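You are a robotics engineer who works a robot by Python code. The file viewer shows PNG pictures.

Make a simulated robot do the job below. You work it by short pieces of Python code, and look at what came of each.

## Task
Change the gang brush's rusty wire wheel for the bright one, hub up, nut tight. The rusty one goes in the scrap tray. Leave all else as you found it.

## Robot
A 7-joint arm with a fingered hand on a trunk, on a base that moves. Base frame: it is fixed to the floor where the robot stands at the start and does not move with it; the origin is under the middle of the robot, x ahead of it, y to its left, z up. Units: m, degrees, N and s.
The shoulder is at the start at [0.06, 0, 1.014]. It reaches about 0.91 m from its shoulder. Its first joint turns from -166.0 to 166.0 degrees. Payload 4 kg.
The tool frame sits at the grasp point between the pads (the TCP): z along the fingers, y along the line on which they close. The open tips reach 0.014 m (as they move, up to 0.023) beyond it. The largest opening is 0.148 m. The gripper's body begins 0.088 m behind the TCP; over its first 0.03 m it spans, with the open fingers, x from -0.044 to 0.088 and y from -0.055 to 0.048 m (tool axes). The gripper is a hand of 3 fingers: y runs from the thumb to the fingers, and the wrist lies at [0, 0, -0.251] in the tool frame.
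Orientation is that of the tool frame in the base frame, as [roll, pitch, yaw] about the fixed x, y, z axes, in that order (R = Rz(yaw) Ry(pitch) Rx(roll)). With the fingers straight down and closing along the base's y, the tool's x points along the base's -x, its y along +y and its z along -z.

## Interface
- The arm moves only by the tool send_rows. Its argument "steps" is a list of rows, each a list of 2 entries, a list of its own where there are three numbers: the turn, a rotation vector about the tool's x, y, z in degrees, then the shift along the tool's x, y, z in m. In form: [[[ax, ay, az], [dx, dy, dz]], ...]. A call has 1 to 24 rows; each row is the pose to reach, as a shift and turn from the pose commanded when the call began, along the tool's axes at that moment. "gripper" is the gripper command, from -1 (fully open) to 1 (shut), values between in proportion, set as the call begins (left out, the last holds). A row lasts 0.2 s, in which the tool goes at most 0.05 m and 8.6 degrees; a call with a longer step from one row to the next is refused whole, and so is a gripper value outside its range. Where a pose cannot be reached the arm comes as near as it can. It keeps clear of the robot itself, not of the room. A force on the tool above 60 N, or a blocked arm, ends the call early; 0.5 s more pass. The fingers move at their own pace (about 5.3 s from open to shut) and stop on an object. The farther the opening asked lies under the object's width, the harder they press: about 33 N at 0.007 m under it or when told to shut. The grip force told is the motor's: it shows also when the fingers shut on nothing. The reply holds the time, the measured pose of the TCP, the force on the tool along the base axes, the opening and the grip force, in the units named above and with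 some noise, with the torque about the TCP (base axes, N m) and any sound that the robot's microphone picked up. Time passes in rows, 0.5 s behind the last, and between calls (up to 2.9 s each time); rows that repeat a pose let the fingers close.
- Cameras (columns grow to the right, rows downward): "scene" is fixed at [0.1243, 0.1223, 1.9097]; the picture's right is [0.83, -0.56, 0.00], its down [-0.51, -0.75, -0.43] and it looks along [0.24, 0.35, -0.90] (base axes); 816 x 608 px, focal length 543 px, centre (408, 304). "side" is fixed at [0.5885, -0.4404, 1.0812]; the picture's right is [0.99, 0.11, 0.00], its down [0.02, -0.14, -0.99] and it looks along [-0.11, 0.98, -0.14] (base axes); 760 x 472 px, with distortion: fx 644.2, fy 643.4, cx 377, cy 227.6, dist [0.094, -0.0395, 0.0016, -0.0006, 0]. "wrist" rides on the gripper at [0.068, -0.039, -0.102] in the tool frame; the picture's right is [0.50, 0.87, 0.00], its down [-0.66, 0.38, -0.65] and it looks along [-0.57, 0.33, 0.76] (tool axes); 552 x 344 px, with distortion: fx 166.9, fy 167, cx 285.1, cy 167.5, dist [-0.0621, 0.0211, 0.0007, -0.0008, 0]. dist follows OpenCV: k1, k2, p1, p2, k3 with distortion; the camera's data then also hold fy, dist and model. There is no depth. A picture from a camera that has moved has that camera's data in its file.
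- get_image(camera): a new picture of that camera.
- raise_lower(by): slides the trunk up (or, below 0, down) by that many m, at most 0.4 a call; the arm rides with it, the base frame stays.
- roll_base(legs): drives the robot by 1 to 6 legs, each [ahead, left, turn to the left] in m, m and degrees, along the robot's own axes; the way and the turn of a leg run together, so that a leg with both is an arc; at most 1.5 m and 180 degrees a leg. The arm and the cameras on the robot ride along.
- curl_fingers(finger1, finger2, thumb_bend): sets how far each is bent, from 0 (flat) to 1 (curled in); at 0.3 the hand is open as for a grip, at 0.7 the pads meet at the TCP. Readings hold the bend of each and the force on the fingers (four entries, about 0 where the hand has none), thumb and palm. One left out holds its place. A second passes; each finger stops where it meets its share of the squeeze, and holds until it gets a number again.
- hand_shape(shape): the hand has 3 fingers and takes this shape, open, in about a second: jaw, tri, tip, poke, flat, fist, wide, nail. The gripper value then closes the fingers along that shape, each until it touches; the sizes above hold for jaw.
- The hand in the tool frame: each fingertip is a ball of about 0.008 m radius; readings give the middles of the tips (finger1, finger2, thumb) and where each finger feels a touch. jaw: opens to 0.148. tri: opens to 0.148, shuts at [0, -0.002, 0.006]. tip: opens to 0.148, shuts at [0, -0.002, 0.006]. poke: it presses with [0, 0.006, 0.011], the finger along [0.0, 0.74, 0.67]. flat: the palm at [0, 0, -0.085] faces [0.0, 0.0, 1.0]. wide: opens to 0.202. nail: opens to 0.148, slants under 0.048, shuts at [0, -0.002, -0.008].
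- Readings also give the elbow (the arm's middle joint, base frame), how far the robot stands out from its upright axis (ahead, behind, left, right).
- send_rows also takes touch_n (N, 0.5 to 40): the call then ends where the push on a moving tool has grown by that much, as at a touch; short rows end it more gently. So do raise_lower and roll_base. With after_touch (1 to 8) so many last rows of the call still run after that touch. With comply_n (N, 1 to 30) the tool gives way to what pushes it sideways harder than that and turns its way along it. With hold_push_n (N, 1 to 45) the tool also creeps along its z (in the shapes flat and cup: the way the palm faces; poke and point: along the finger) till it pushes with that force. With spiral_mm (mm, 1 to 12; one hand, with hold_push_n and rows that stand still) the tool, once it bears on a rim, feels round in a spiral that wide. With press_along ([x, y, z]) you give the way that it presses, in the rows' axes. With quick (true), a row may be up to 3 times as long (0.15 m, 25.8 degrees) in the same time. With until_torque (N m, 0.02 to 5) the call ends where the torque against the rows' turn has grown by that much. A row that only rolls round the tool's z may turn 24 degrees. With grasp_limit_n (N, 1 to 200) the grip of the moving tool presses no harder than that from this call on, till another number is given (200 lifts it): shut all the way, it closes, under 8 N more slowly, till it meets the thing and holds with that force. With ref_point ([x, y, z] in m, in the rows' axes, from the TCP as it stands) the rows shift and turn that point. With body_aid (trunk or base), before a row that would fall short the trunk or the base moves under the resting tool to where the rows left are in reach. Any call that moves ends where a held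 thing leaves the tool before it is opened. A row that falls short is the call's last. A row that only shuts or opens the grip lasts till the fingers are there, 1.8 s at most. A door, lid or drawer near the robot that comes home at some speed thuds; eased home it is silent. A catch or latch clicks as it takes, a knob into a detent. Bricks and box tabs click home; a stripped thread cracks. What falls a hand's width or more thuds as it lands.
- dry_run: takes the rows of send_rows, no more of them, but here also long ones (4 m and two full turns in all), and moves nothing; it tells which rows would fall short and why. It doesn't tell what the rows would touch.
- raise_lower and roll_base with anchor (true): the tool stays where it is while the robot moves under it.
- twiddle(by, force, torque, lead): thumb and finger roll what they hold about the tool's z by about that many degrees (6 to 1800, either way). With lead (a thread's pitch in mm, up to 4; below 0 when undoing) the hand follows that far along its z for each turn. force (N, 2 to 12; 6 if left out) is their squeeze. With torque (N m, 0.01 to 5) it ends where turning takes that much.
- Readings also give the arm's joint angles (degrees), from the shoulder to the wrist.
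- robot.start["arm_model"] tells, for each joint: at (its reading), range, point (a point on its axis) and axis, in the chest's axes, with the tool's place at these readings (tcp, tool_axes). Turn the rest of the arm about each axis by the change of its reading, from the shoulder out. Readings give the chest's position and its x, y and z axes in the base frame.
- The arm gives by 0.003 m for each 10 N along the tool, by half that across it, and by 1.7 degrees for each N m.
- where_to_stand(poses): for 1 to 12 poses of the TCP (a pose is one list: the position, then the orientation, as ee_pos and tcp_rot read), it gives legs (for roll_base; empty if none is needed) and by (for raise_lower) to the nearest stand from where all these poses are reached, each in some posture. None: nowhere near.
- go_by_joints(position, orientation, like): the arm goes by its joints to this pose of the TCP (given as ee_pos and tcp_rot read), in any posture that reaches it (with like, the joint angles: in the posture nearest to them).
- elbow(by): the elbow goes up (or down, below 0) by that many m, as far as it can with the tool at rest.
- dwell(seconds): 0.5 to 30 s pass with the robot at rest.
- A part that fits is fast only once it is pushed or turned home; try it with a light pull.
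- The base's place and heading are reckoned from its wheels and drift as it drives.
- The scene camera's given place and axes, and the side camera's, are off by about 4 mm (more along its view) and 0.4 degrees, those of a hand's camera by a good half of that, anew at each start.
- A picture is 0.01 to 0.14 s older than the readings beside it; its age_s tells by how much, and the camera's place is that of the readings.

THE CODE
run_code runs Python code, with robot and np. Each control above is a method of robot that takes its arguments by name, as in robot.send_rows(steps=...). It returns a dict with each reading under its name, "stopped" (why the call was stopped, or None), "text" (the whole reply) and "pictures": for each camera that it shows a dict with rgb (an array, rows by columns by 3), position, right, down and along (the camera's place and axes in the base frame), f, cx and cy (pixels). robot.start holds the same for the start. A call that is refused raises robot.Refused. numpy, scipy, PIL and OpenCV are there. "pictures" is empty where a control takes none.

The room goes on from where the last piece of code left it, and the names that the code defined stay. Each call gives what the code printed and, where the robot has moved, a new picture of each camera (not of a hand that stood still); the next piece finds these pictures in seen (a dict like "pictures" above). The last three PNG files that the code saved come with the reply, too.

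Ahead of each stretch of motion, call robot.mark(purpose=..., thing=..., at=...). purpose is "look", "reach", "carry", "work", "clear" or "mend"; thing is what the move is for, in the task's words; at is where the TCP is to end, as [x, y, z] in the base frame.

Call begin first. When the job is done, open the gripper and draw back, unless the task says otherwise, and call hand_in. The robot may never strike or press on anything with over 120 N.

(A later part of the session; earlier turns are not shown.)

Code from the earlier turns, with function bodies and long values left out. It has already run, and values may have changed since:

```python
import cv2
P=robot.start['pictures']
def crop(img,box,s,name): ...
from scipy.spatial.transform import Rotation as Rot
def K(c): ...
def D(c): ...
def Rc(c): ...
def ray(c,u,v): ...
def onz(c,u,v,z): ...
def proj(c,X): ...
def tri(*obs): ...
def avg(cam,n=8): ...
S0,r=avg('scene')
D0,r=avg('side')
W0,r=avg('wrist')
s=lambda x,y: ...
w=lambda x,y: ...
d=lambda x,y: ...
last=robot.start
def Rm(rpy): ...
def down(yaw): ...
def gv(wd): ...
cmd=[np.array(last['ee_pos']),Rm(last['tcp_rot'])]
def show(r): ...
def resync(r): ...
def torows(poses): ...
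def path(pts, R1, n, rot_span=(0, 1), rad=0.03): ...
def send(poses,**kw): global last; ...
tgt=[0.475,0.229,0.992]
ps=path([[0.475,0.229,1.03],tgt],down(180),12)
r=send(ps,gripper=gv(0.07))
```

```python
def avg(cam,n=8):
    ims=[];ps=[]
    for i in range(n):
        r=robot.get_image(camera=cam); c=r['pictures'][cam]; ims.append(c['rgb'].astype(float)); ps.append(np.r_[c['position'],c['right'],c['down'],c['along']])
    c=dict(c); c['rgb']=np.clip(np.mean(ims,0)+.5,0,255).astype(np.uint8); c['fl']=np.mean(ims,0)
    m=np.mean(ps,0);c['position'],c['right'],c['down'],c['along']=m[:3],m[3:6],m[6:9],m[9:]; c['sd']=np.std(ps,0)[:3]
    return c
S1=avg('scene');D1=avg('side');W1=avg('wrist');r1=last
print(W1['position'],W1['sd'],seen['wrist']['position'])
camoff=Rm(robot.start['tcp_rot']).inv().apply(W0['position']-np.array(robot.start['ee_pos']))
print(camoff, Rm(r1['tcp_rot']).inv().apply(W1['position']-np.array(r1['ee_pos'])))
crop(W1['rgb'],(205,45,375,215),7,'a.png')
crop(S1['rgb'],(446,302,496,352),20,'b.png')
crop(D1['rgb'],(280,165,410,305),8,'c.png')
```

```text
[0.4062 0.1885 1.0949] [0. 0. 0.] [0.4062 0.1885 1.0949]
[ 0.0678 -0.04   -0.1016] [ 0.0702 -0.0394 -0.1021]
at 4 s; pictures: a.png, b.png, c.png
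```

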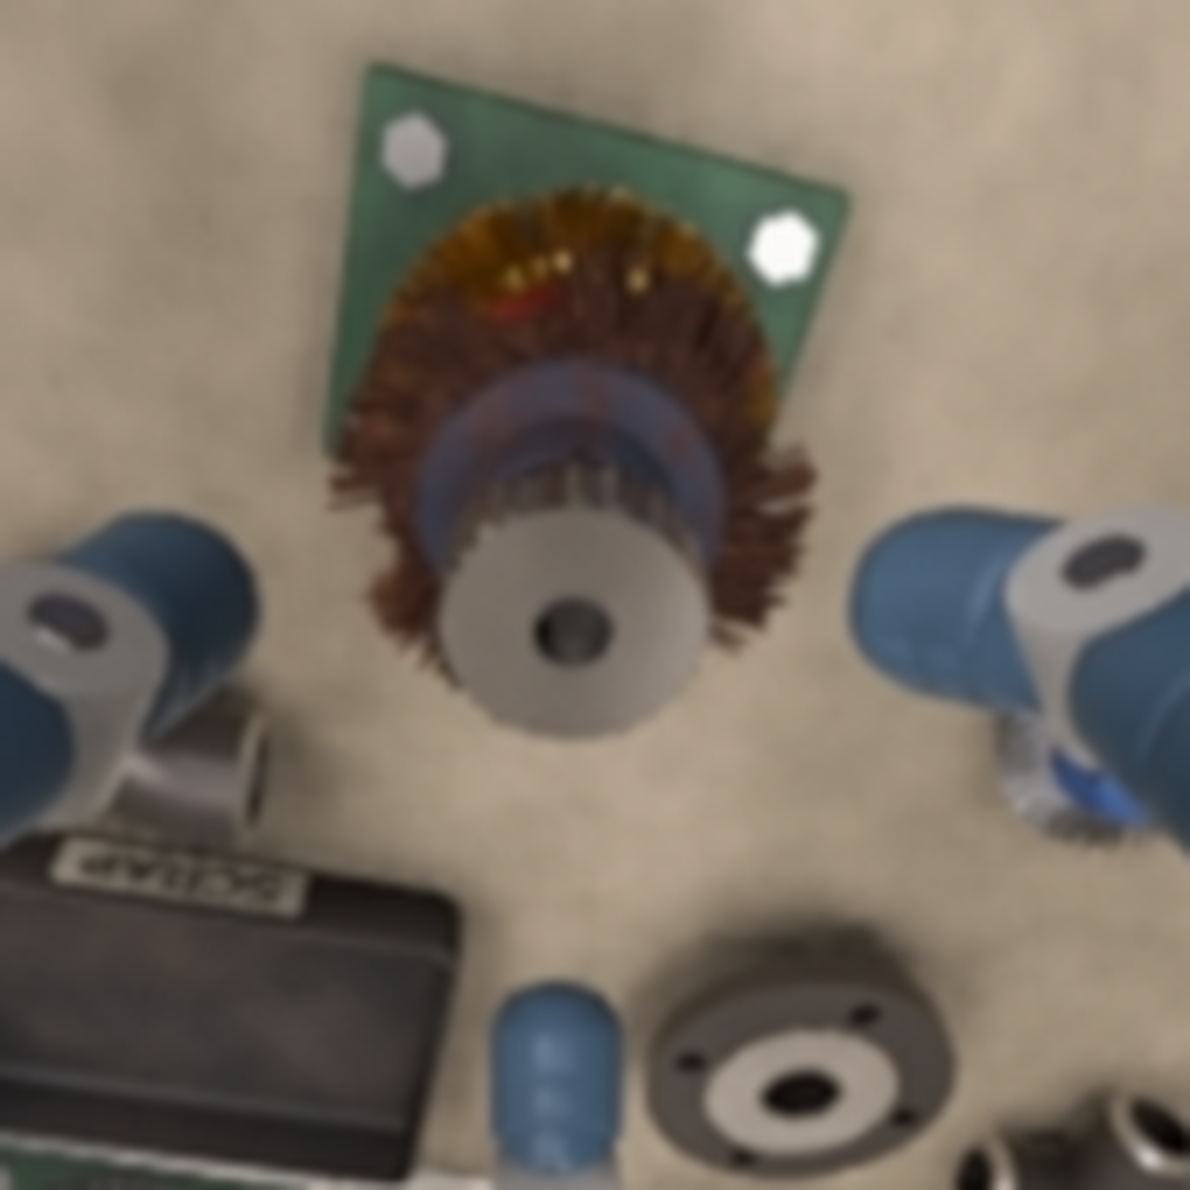

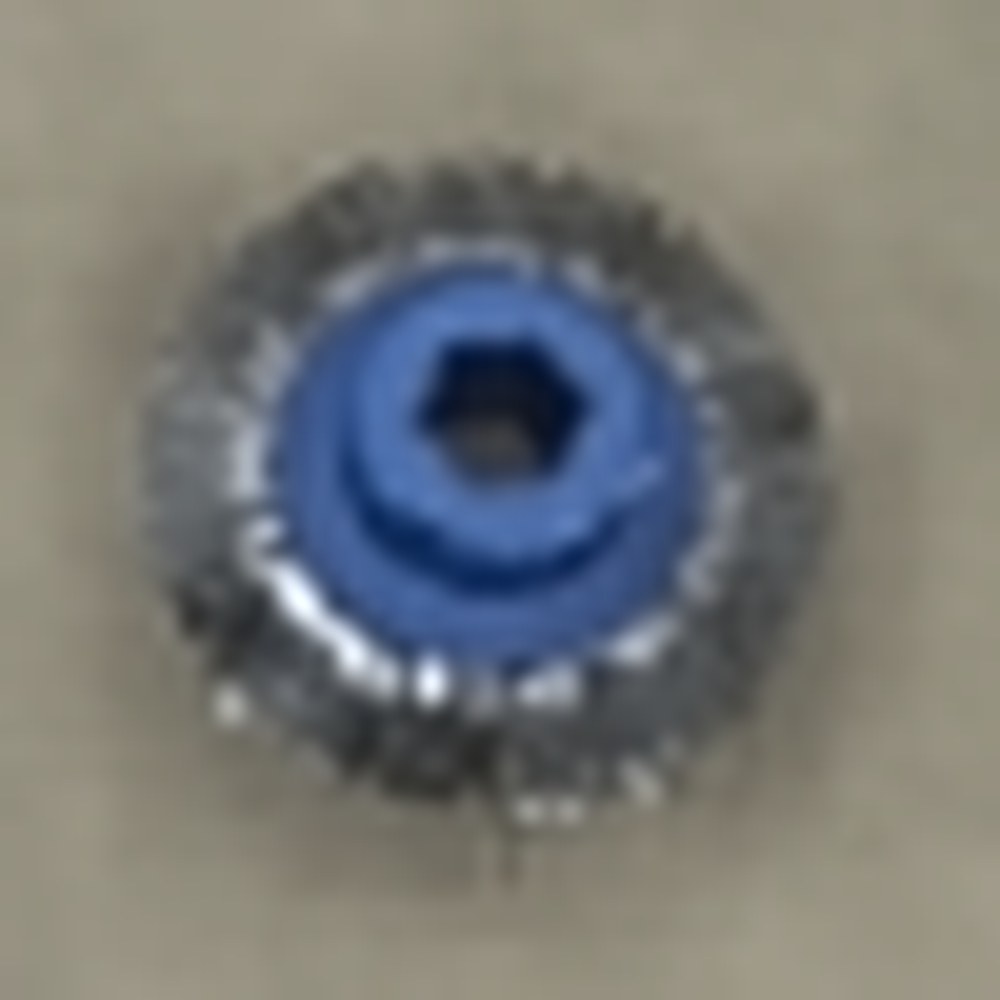

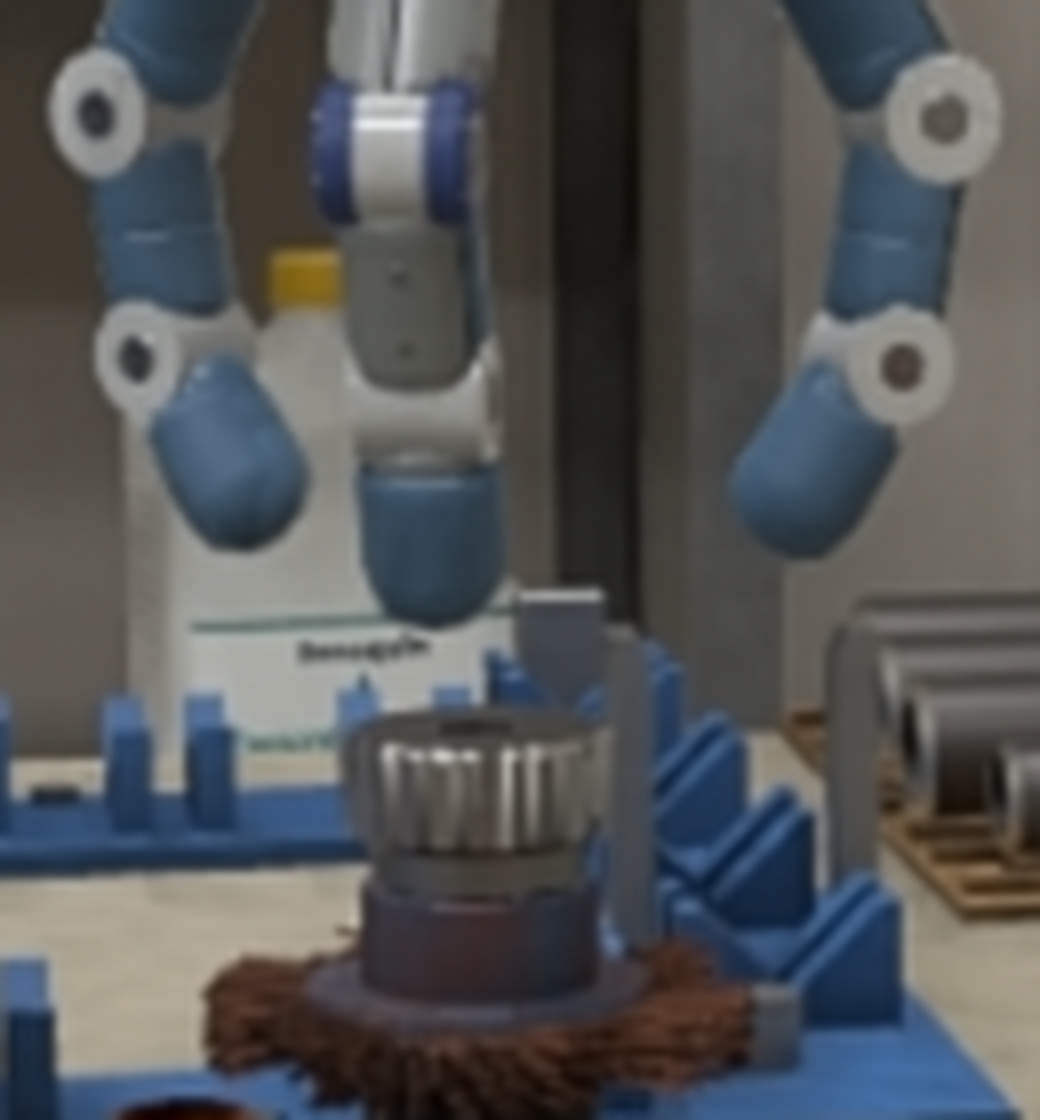

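```python
from scipy.optimize import least_squares
print(Rc(W0),Rc(W1))
# nominal wrist camera in tool frame
a=np.radians(-30); el=np.arcsin(0.7552)
rad=np.array([np.cos(a),np.sin(a),0]); 
Rct=np.array([[.5,np.sqrt(3)/2,0],-rad*np.sin(el)+np.array([0,0,-np.cos(el)]),-rad*np.cos(el)+np.array([0,0,np.sin(el)])])
pct=rad*0.0784+np.array([0,0,-0.102])
def toolpose(c):
    R=Rot.from_matrix(Rc(c).T@Rct); return np.array(c['position'])-R.apply(pct),R
for c in (W0,W1):
    p,R=toolpose(c);print(p,R.as_euler('xyz',degrees=True))
def corr(c,name,x):
    i={'scene':0,'side':1,'wrist':2}[name]; e=x[6*i:6*i+6]
    R0=Rot.from_matrix(Rc(c).T); R=(R0*Rot.from_rotvec(e[3:])).as_matrix()
    o=dict(c); o['position']=np.array(c['position'])+R0.apply(e[:3]); o['right'],o['down'],o['along']=R.T; return o
OBS=[] # (camname, cam, point name or xyz, u, v, sigma)
def add(nm,c,box,sc,L,sg=.4):
    for k,x,y in L: OBS.append((nm,c,k,box[0]+x/sc-.5,box[1]+y/sc-.5,sg))
add('scene',S0,(485,355),14,[('nut',686,366),('b1',184,601),('b2',622,927),('c1',68,630),('c2',636,1052)])
add('scene',S0,(430,260),5,[('fl',487,150),('h1',420,92),('h2',426,207),('h3',555,211)])
add('scene',S1,(446,302),20,[('wh',502,415)])
add('wrist',W0,(180,100),7,[('nut',246,566),('b1',481,259),('b2',248,215),('c1',524,224),('c2',220,165),('wh',806,554),('or',963,388),('fl',618,758),('h2',647,705),('h3',537,738)])
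add('wrist',W1,(205,45),7,[('nut',574,631),('b1',784,248),('b2',414,150),('c1',851,195),('c2',370,62),('fl',800,1093),('h2',865,1016),('h3',692,1061),('h1',903,1117)])
add('side',D0,(295,245),12,[('nut',535,130),('wh',932,783),('or',103,708)])
def tips(c,rr):
    p,R=toolpose(c); return [p+R.apply([rr*np.cos(t),rr*np.sin(t),.006]) for t in np.radians([30,150,270])]
t0=tips(W0,.082);t1=tips(W1,.0428)
add('side',D1,(280,165),8,[(t1[0],243,487),(t1[1],797,493),(t1[2],432,562)],.5)
add('side',D0,(110,0),6,[(t0[1],884,903),(t0[2],249,915)],.6)
add('wrist',W1,(205,45),7,[(t1[0],942,603),(t1[1],556,1040),(t1[2],167,603)],.7)
def ba():
    names=sorted({o[2] for o in OBS if isinstance(o[2],str)})
    X0=[tri(*[(o[1],o[3],o[4]) for o in OBS if isinstance(o[2],str) and o[2]==n])[0] for n in names]
    sig=np.r_[[.003,.003,.005],[np.radians(.3)]*3,[.003,.003,.005],[np.radians(.3)]*3,[.0015,.0015,.003],[np.radians(.17)]*3]
    def f(x):
        out=list(x[:18]/sig)
        for nm,c,k,u,v,sg in OBS:
            X=x[18+3*names.index(k):21+3*names.index(k)] if isinstance(k,str) else k
            out+=list((proj(corr(c,nm,x),X)[0]-[u,v])/sg)
        return np.array(out)
    s_=least_squares(f,np.r_[np.zeros(18),np.ravel(X0)],x_scale=.001)
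    return s_.x,{n:s_.x[18+3*i:21+3*i] for i,n in enumerate(names)},s_.fun
CX,LM,res=ba()
print(CX[:18].reshape(3,6));print(LM);print(np.round(res,1))
```

```text
[[-0.4999  0.8661  0.0003]
 [ 0.6542  0.3773  0.6555]
 [ 0.5677  0.3279 -0.7552]] [[-0.5006  0.8657 -0.0006]
 [ 0.6547  0.379   0.6539]
 [ 0.5664  0.327  -0.7565]]
[0.289  0.2714 1.0715] [179.9836  -0.007  179.9912]
[0.4739 0.2276 0.9927] [-179.9132   -0.0828 -179.9618]
[[-0.0002  0.0027  0.0021 -0.0077  0.0004  0.0048]
 [-0.001  -0.0022  0.0048 -0.002  -0.001  -0.0036]
 [ 0.0015 -0.0025  0.0062 -0.0002 -0.0044  0.0011]]
{'b1': array([0.4359, 0.2579, 0.8312]), 'b2': array([0.4572, 0.1855, 0.8319]), 'c1': array([0.4216, 0.2656, 0.8233]), 'c2': array([0.4494, 0.1714, 0.824 ]), 'fl': array([0.6297, 0.4047, 0.8555]), 'h1': array([0.6247, 0.4439, 0.8537]), 'h2': array([0.5908, 0.3991, 0.8549]), 'h3': array([0.635 , 0.3665, 0.8547]), 'nut': array([0.4717, 0.229 , 0.9573]), 'or': array([0.3886, 0.4153, 0.8535]), 'wh': array([0.485 , 0.4146, 0.8481])}
[-0.1  0.9  0.4 -1.5  0.1  0.9 -0.3 -0.7  1.  -0.4 -0.2 -0.7  1.  -1.7
  2.1 -0.1 -1.5  0.4  0.   0.2  0.1 -0.1  0.2 -0.  -0.3 -0.6 -0.4 -0.
  0.4  0.1  0.2 -0.  -0.  -0.1 -0.2 -0.1  0.1  0.9 -1.2  0.6 -0.1 -0.2
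 -0.6 -0.5 -0.5 -0.2 -0.9 -0.6  0.8  0.5 -0.1  0.7  0.3 -0.1 -0.   0.4
 -0.4 -0.6  0.7 -0.1  0.1  0.   0.5  0.2 -0.1 -0.1  0.3  0.5  0.2 -0.
 -0.  -0.3  0.   0.3  0.2 -0.1  0.2  0.4  0.3  0.  -0.3  0.3  1.5 -1.
 -2.   0.3  0.3 -0.9  0.6  0.7 -0.6  0.3 -1.5 -0.4  0.4 -0.7  1.3 -0.1]
at 4 s; pictures: none, as the robot has not moved
```

```python
def now():
    c=robot.get_image(camera='wrist')['pictures']['wrist']; return toolpose(c)
def brief(r):
    p,R=now()
    print('stop:',r['stopped'],'| t',r['t'],'pos',r['ee_pos'],'cam',p,np.round(R.as_euler('xyz',degrees=True),2),'F',r['wrist_force'],'T',r['ft_torque'],'w',r['gripper_width'],'ff',r['finger forces'],'j7',r['joint angles'][6])
    std=('t','ee_pos','tcp_rot','wrist_force','ft_torque','gripper_width','finger_force','shape','bend','finger forces','joint angles','elbow','trunk travel left (down, up)','robot x, y, heading','stands out','chest position','chest axes')
    for l in r['text'].split('\n'):
        if l.split(':')[0] not in std: print('   ',l)
def hold(n): return [(cmd[0].copy(),cmd[1])]*n
cmd[0]=toolpose(W1)[0];cmd[1]=down(180)
r=send(path([[0.4717,0.229,0.975],[0.4717,0.229,0.9555]],down(180),5),gripper=gv(0.046));brief(r)
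r=send(hold(4),gripper=1,grasp_limit_n=25);brief(r)
D2=avg('side');W2=avg('wrist')
crop(W2['rgb'],(205,65,375,235),6,'a.png')
crop(D2['rgb'],(280,195,410,335),8,'c.png')
```

```text
stop: None | t 5.3 pos [0.4729, 0.2312, 0.9648] cam [0.4733 0.231  0.963 ] [-179.51    0.31 -179.83] F [1.4, 3.7, 25.1] T [-0.5, -0.01, 0.0] w 0.0453 ff [0.0, 0.1, 0.0, 0.0, 26.3, 0.0] j7 -60.5
    fingertips: [[0.0291, 0.0176, 0.0059], [-0.0287, 0.0159, 0.0061], [-0.0012, -0.0199, 0.001]]
    touch: [-, -, [-0.0001, -0.0202, 0.0078]]
    joints allow a turn about the tool's z of: [280.0, -120.0]
stop: None | t 7.1 pos [0.4734, 0.2306, 0.9644] cam [0.4717 0.2299 0.9655] [-179.88    0.26 -179.73] F [1.3, 1.6, 27.9] T [-0.11, 0.05, 0.12] w 0.0344 ff [33.3, 28.2, 0.0, 0.0, 27.5, 0.0] j7 -61.1
    mean force: [0.24, 1.87, 25.97]
    fingertips: [[0.0175, 0.0086, 0.0033], [-0.0159, 0.0082, 0.0039], [0.0004, -0.019, 0.0013]]
    touch: [[0.0138, 0.0083, 0.0106], [-0.0141, 0.0052, 0.0109], [0.0026, -0.0203, 0.0102]]
    joints allow a turn about the tool's z of: [280.0, -120.0]
at 7 s; pictures: scene, wrist, side, a.png, c.png
```

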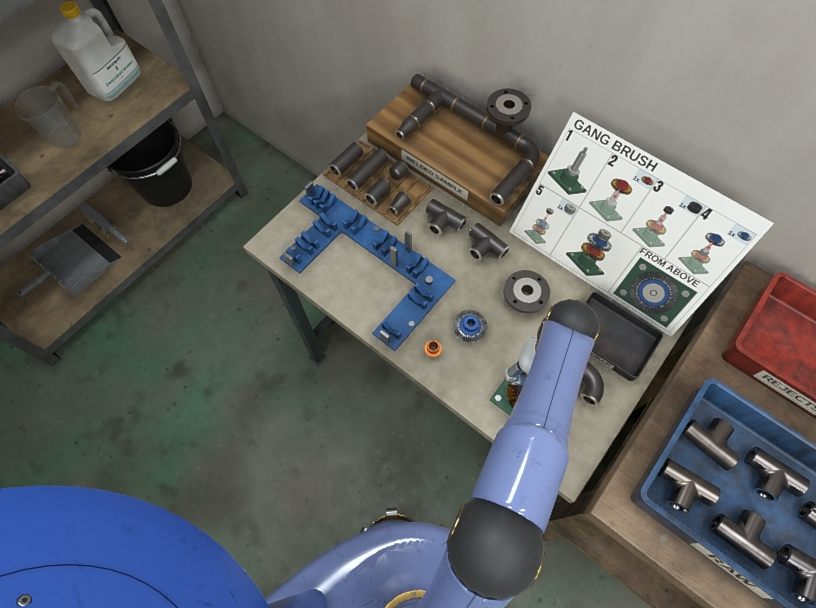

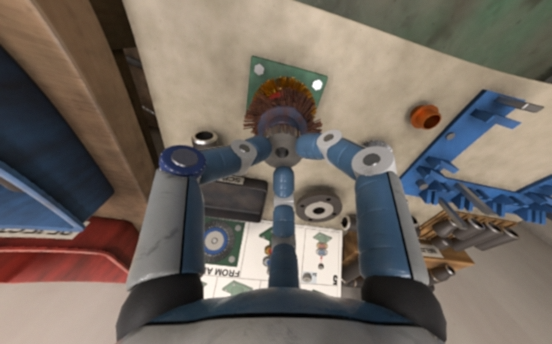

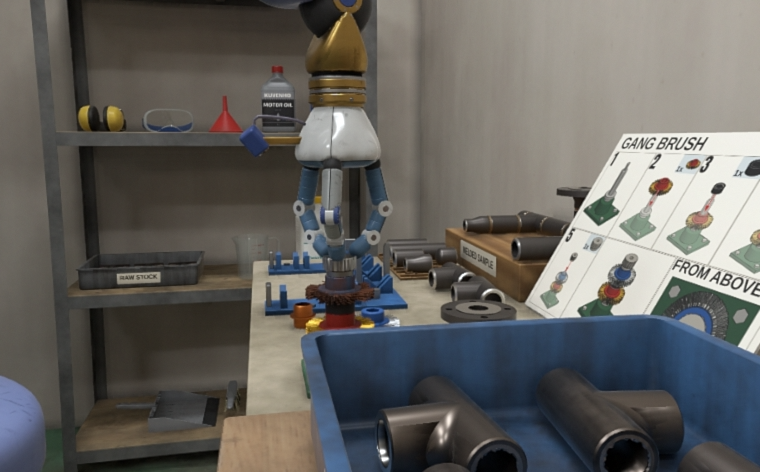

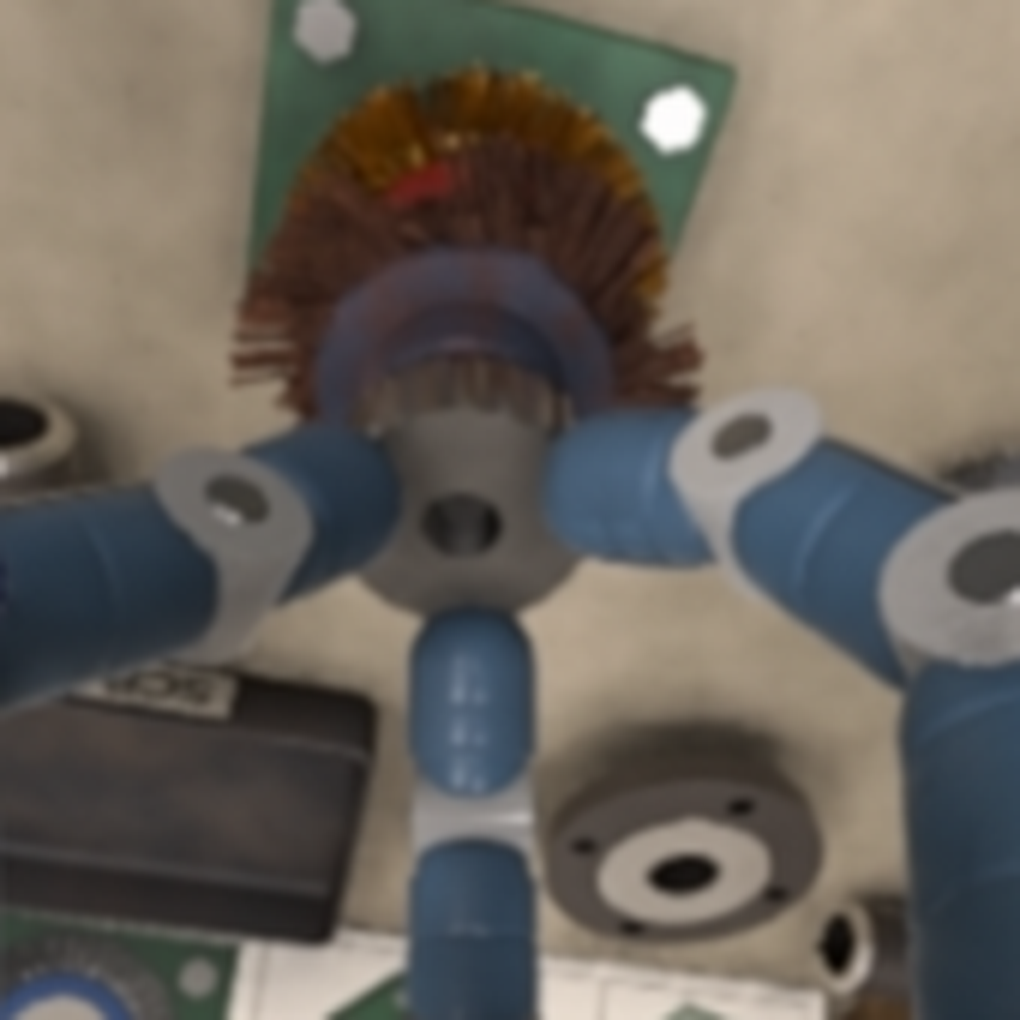

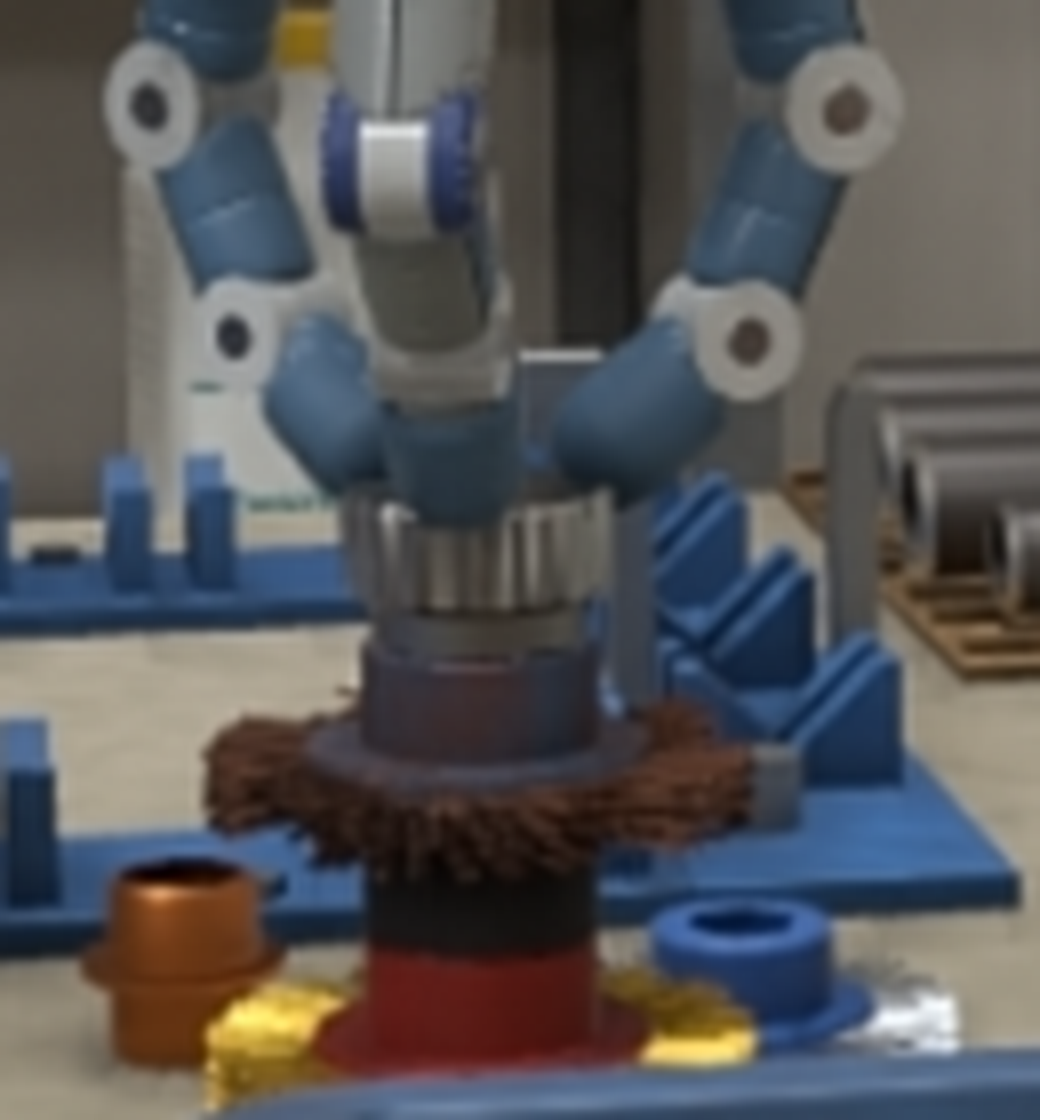

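```python
def wtool(x=None):
    c=dict(W1);c['position']=pct;c['right'],c['down'],c['along']=Rct
    return c if x is None else corr(c,'wrist',x)
u,v=205+461/6-.5,65+524/6-.5
for z in (.007,.009,.011): print(z,onz(wtool(),u,v,z),onz(wtool(CX),u,v,z))
T=[];Fi=[]
print(last['touch'],last['fingertips'])
print(proj(wtool(CX),last['fingertips']), (proj(wtool(CX),last['fingertips'])+.5-[205,65])*6,(proj(wtool(),last['fingertips'])+.5-[205,65])*6)
p,R=toolpose(W2)
print((proj(corr(D2,'side',CX),p+R.apply(last['fingertips']))+.5-[280,195])*8)
print([now()[0] for i in range(3)])
print(robot.dry_run(steps=[[[0,0,0],[0,0,0]]]))
```

```text
0.007 [-0.0012 -0.0028  0.007 ] [ 0.0014 -0.003   0.007 ]
0.009 [-0.0024 -0.0021  0.009 ] [ 0.0002 -0.0023  0.009 ]
0.011 [-0.0037 -0.0015  0.011 ] [-0.0011 -0.0017  0.011 ]
[[0.0138, 0.0083, 0.0106], [-0.0141, 0.0052, 0.0109], [0.0026, -0.0203, 0.0102]] [[0.0175, 0.0086, 0.0033], [-0.0159, 0.0082, 0.0039], [0.0004, -0.019, 0.0013]]
[[306.6279 145.4951]
 [282.9733 174.5702]
 [260.4785 148.3631]] [[612.7673 485.9703]
 [470.8399 660.4215]
 [335.8708 503.1784]] [[614.232  472.6273]
 [477.6603 641.0133]
 [351.4566 488.3793]]
[[360.4079 437.0218]
 [605.7764 446.2032]
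 [450.7226 460.3349]]
[array([0.4717, 0.2299, 0.9655]), array([0.4717, 0.2299, 0.9655]), array([0.4717, 0.2299, 0.9655])]
{'stopped': None, 'text': 'every row is in reach\nfingertips at the last pose, as now bent (base frame): [[0.456, 0.238, 0.951], [0.489, 0.237, 0.951], [0.473, 0.21, 0.953]]', 'every row is in reach': '', 'fingertips at the last pose, as now bent (base frame)': [[0.456, 0.238, 0.951], [0.489, 0.237, 0.951], [0.473, 0.21, 0.953]], 'pictures': {}}
at 7 s; pictures: scene, wrist, side
```

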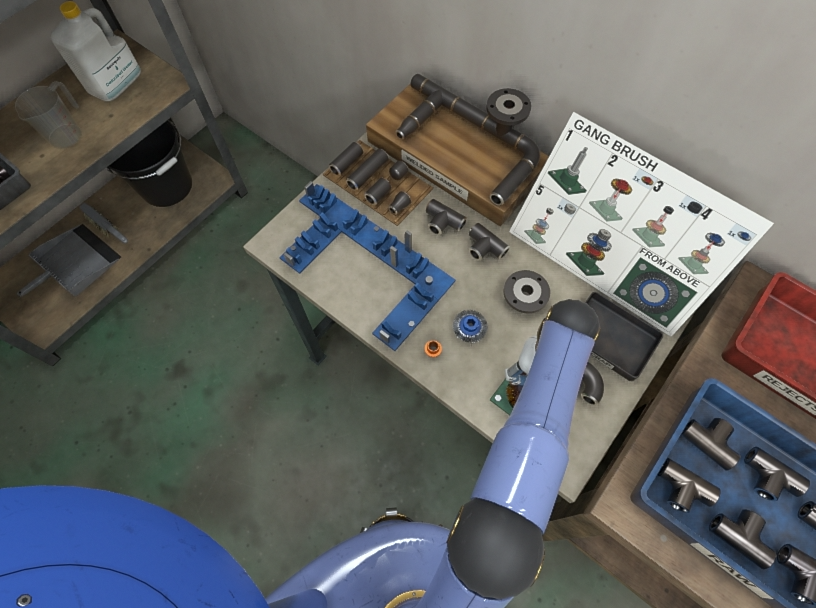

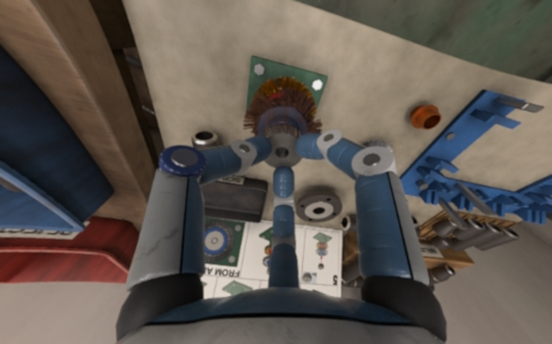

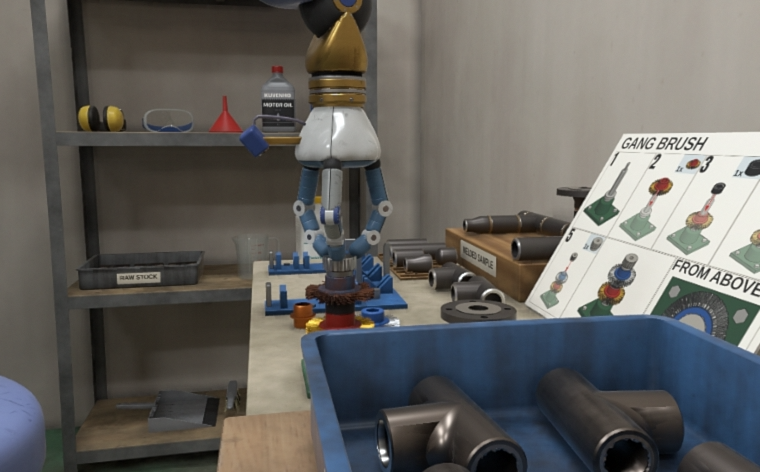

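```python
import time
rng=np.random.default_rng(0)
KEY='fingertips at the last pose, as now bent (base frame)'
def getcmd(n=16):
    dat=[]
    for i in range(n):
        rv=np.array([rng.uniform(-35,35),rng.uniform(-35,35),rng.uniform(-90,90)]); dl=rng.uniform(-.08,.08,3)
        q=robot.dry_run(steps=[[list(rv),list(dl)]])
        if KEY in q and 'every row is in reach' in q['text']: dat.append((Rot.from_rotvec(rv,degrees=True),dl,np.array(q[KEY])))
    t0=np.array(last['fingertips']);R0=Rm(last['tcp_rot'])
    def f(x):
        R=R0*Rot.from_rotvec(x[3:6]);t=x[6:].reshape(3,3)
        return np.r_[np.ravel([x[:3]+R.apply(dl+Q.apply(t))-o for Q,dl,o in dat]),.5*(t-t0).ravel()]
    s_=least_squares(f,np.r_[last['ee_pos'],0,0,0,t0.ravel()])
    cmd[0]=s_.x[:3].copy();cmd[1]=R0*Rot.from_rotvec(s_.x[3:6])
    print('cmd',cmd[0],np.round(cmd[1].as_euler('xyz',degrees=True),2),'n',len(dat),'rms',round(float(np.std(s_.fun)),5))
    return s_.x[6:].reshape(3,3)
t=time.time();print(getcmd(),time.time()-t)
AX=np.array([0.4725,0.2273])
robot.mark(purpose='mend',thing='nut',at=[*AX,0.9545])
ps=path([[*AX,0.971]],down(180),2); ps+= [ps[-1]]*3
r=send(ps,gripper=gv(0.058));brief(r)
r=send(path([[*AX,0.9545]],down(180),3),touch_n=5);brief(r)
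```

```text
cmd [0.4728 0.2295 0.9551] [ 179.86   -0.02 -179.96] n 16 rms 0.00027
[[ 0.017   0.0091  0.004 ]
 [-0.0158  0.008   0.0039]
 [ 0.0001 -0.0189  0.0019]] 2.225931406021118
stop: None | t 8.3 pos [0.4723, 0.2265, 0.971] cam [0.4708 0.228  0.9682] [-179.91   -0.11 -179.97] F [-0.6, 0.3, -0.2] T [0.02, 0.0, -0.04] w 0.0598 ff [0.0, 0.1, 0.1, 0.0, 0.0, 0.0] j7 -61.1
    mean force: [-0.02, -0.2, 0.28]
    fingertips: [[0.0325, 0.0188, 0.0045], [-0.0327, 0.0187, 0.0059], [-0.0005, -0.0374, 0.006]]
    joints allow a turn about the tool's z of: [280.0, -120.0]
stop: None | t 9.4 pos [0.4714, 0.2282, 0.9551] cam [0.4723 0.2277 0.954 ] [-179.89   -0.15 -179.92] F [0.1, 0.0, 0.2] T [-0.02, -0.04, 0.01] w 0.0603 ff [0.1, 0.0, 0.0, 0.0, 0.1, 0.1] j7 -61.1
    fingertips: [[0.0325, 0.0188, 0.0045], [-0.0318, 0.0192, 0.0064], [-0.0005, -0.0374, 0.006]]
    joints allow a turn about the tool's z of: [280.0, -120.0]
at 9 s; pictures: scene, wrist, side
```

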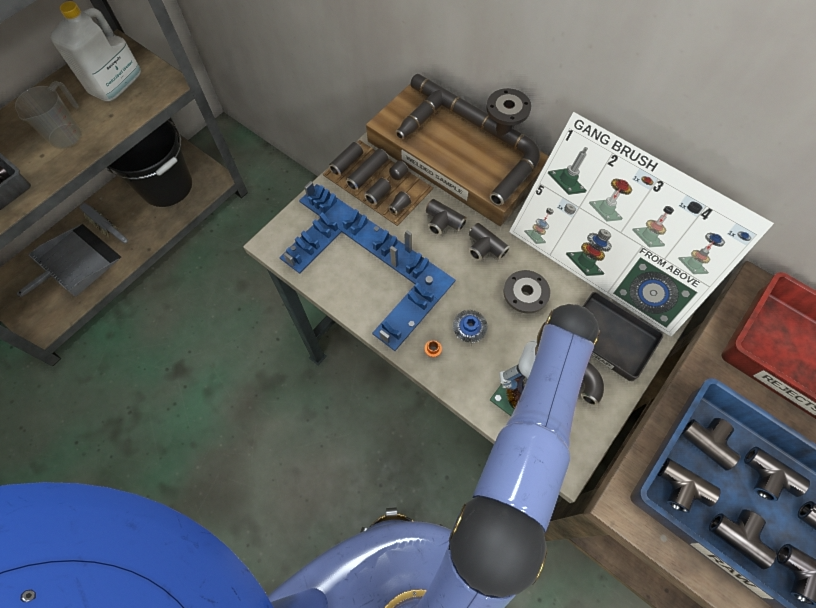

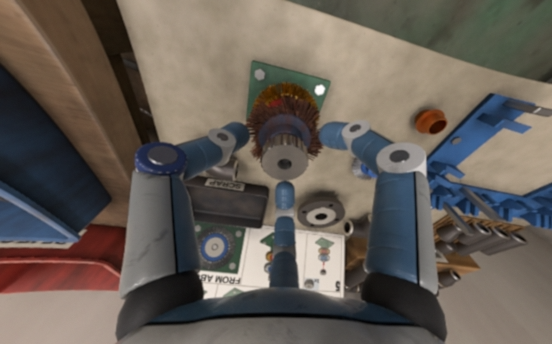

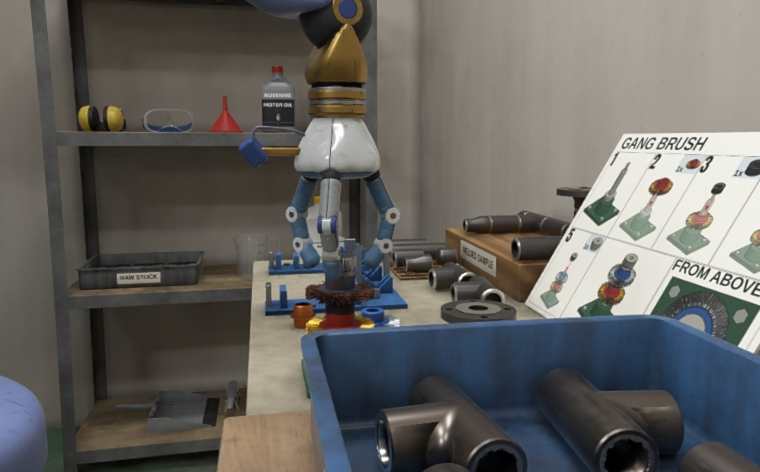

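```python
D3=avg('side');W3=avg('wrist');c3=(cmd[0].copy(),cmd[1]);r3=last
crop(D3['rgb'],(280,205,410,335),8,'b.png')
robot.mark(purpose='reach',thing='nut',at=[*AX,0.9545])
r=send(hold(3),gripper=1,grasp_limit_n=25);brief(r)
print(getcmd())
D4=avg('side');W4=avg('wrist')
crop(W4['rgb'],(205,65,375,235),6,'a.png')
crop(D4['rgb'],(280,205,410,335),8,'c.png')
```

```text
stop: None | t 11.6 pos [0.4716, 0.228, 0.9547] cam [0.4726 0.2275 0.9536] [-179.86   -0.15 -179.92] F [0.6, -0.4, 0.1] T [0.0, -0.01, 0.02] w 0.0319 ff [14.5, 14.9, 0.0, 0.1, 15.3, 0.0] j7 -61.1
    mean force: [0.1, -0.33, 0.13]
    fingertips: [[0.0199, 0.0111, 0.0047], [-0.0202, 0.0124, 0.0044], [0.0006, -0.0215, 0.0051]]
    touch: [[0.0159, 0.009, 0.0051], [-0.0155, 0.0094, 0.0046], [0.0005, -0.0164, 0.0046]]
    joints allow a turn about the tool's z of: [280.0, -120.0]
cmd [0.4725 0.2272 0.9547] [-179.9    -0.    179.97] n 15 rms 0.00027
[[ 0.02    0.011   0.0051]
 [-0.02    0.012   0.0052]
 [ 0.     -0.0219  0.0052]]
at 12 s; pictures: scene, wrist, side, b.png, a.png, c.png
```

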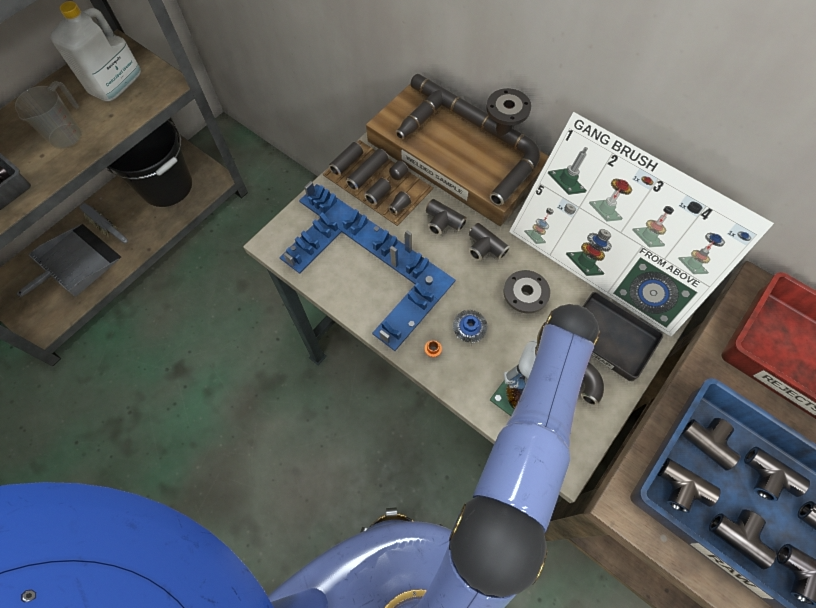

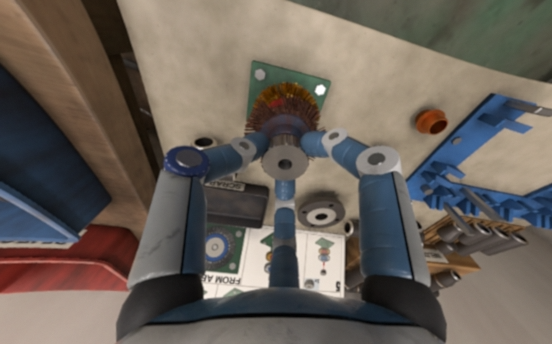

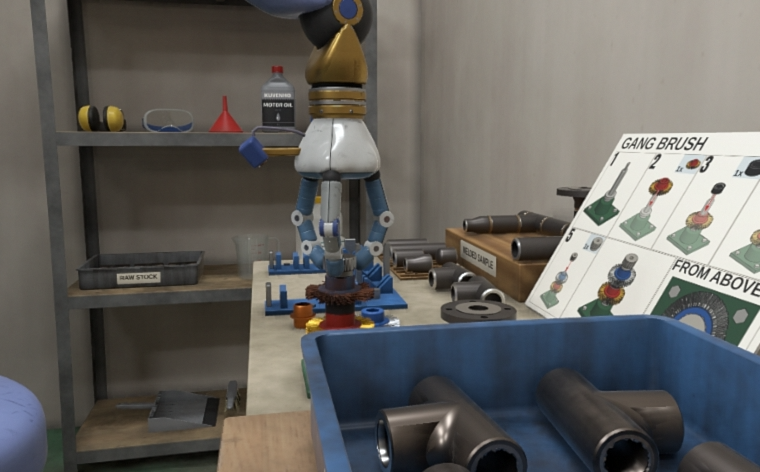

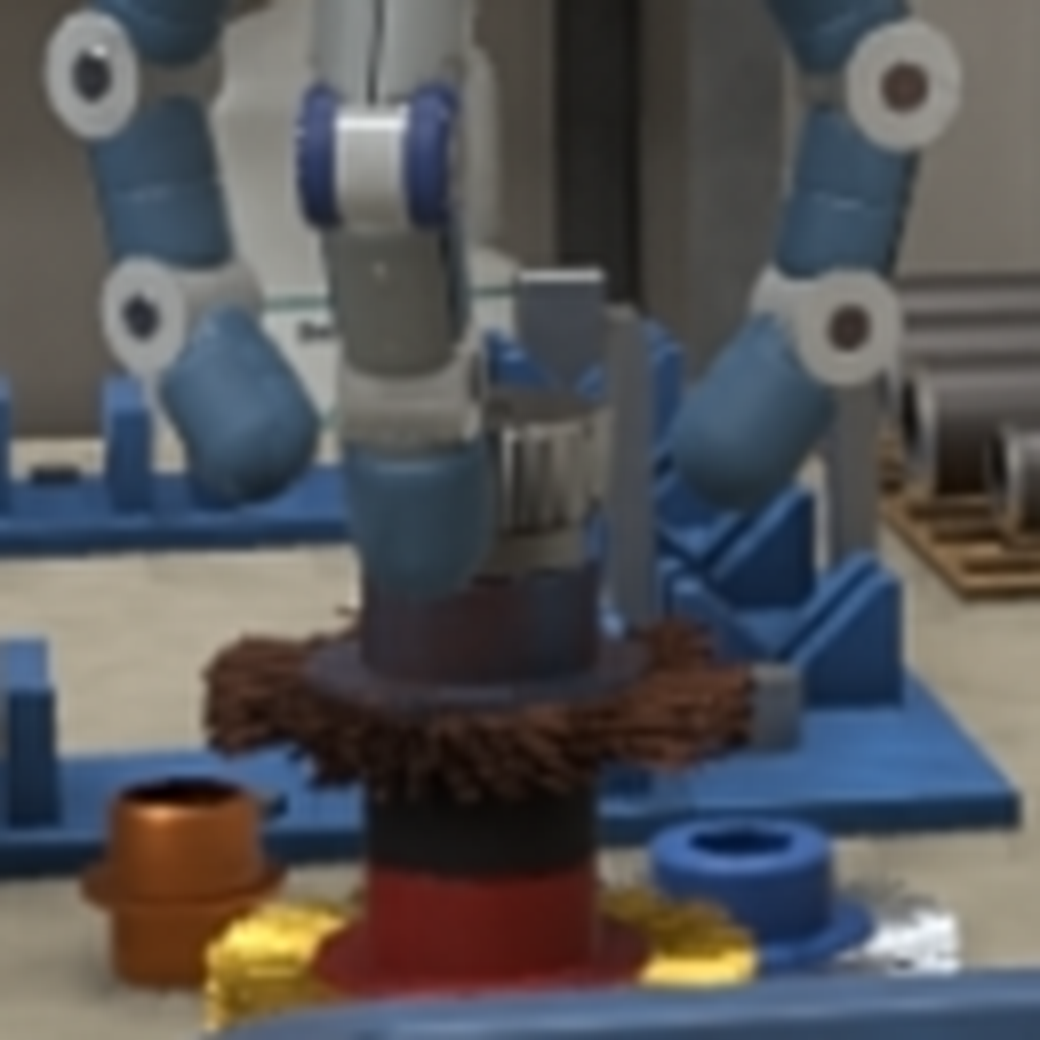

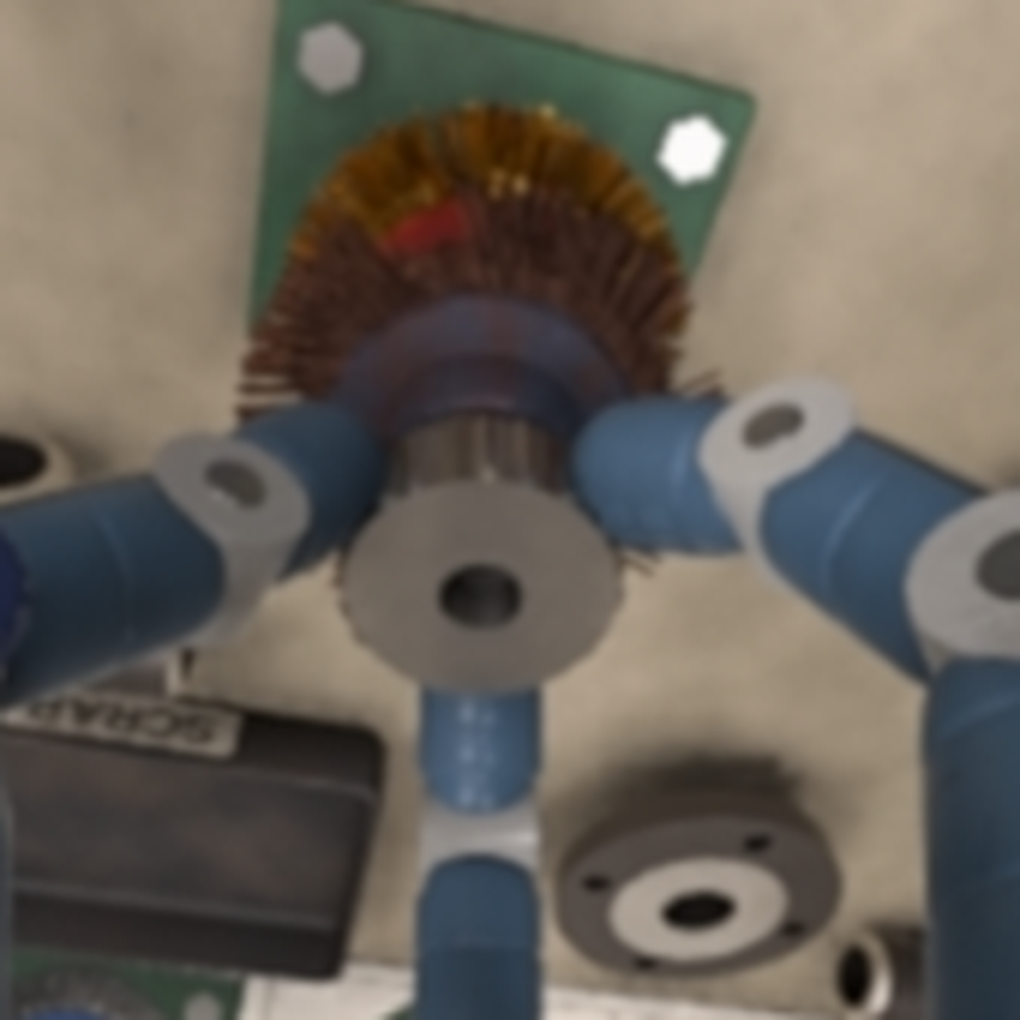

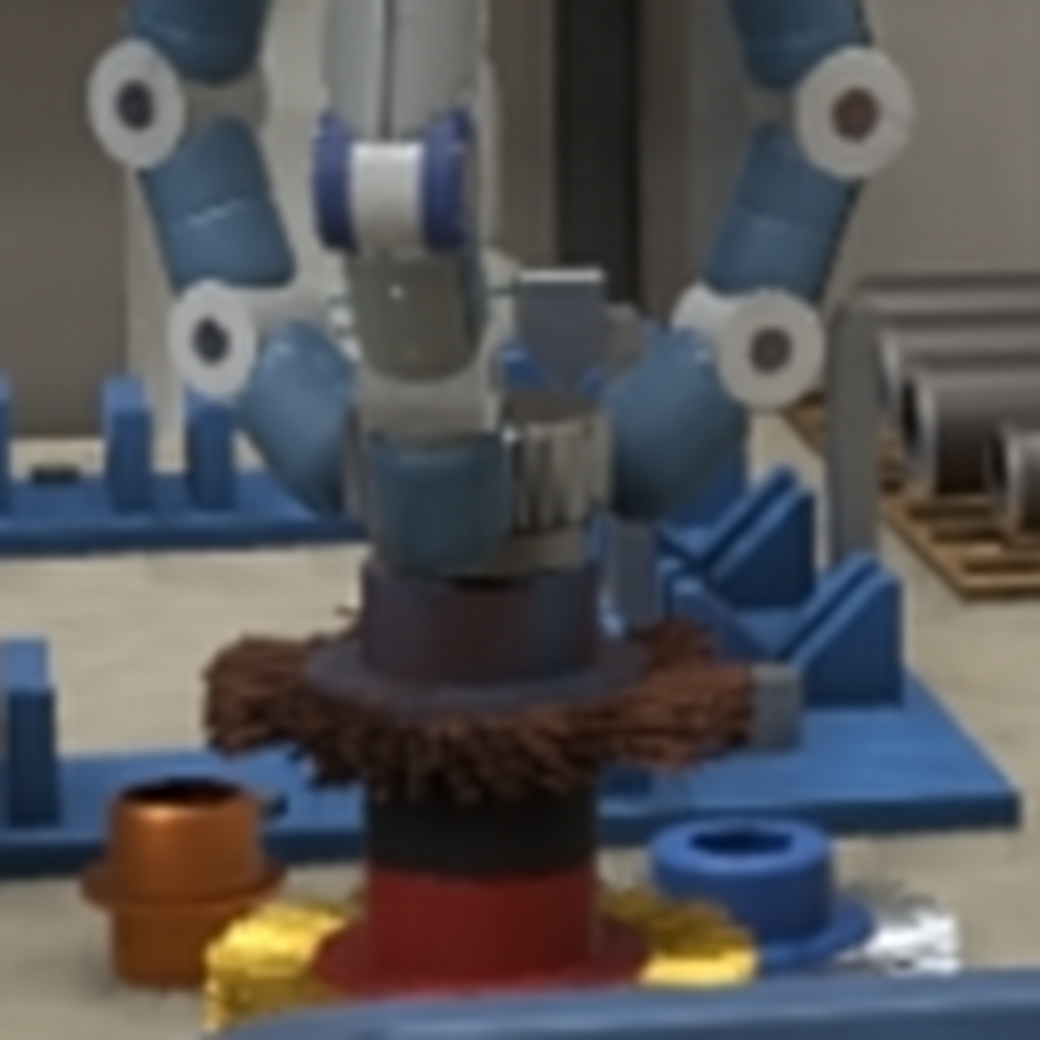

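```python
AX=np.array([0.4727,0.2278])
robot.mark(purpose='work',thing='nut',at=[*AX,0.955])
def roll(angles,dz_per_turn=0):
    return [(cmd[0]+np.array([0,0,-dz_per_turn*a/360]),cmd[1]*Rot.from_rotvec([0,0,a],degrees=True)) for a in angles]
r=send(roll([-4,-10,-18,-30,-48,-70,-90,-100,-100]),until_torque=1.0);brief(r)
D5=avg('side');W5=avg('wrist')
crop(W5['rgb'],(205,65,375,235),6,'a.png')
crop(D5['rgb'],(280,205,410,335),8,'c.png')
```

```text
stop: None | t 13.6 pos [0.472, 0.2284, 0.9539] cam [0.4733 0.2294 0.9524] [-179.8    -0.17  -79.69] F [0.7, 6.1, 0.6] T [-0.03, 0.03, -0.03] w 0.0312 ff [23.0, 22.3, 0.0, 0.0, 24.9, 0.0] j7 -155.4
    fingertips: [[0.0209, 0.0095, 0.0043], [-0.0187, 0.012, 0.0045], [-0.0001, -0.0214, 0.0052]]
    touch: [[0.0165, 0.0078, 0.0052], [-0.014, 0.0093, 0.0058], [-0.001, -0.017, 0.0053]]
    joints allow a turn about the tool's z of: [360.0, -20.0]
at 14 s; pictures: scene, wrist, side, a.png, c.png
```

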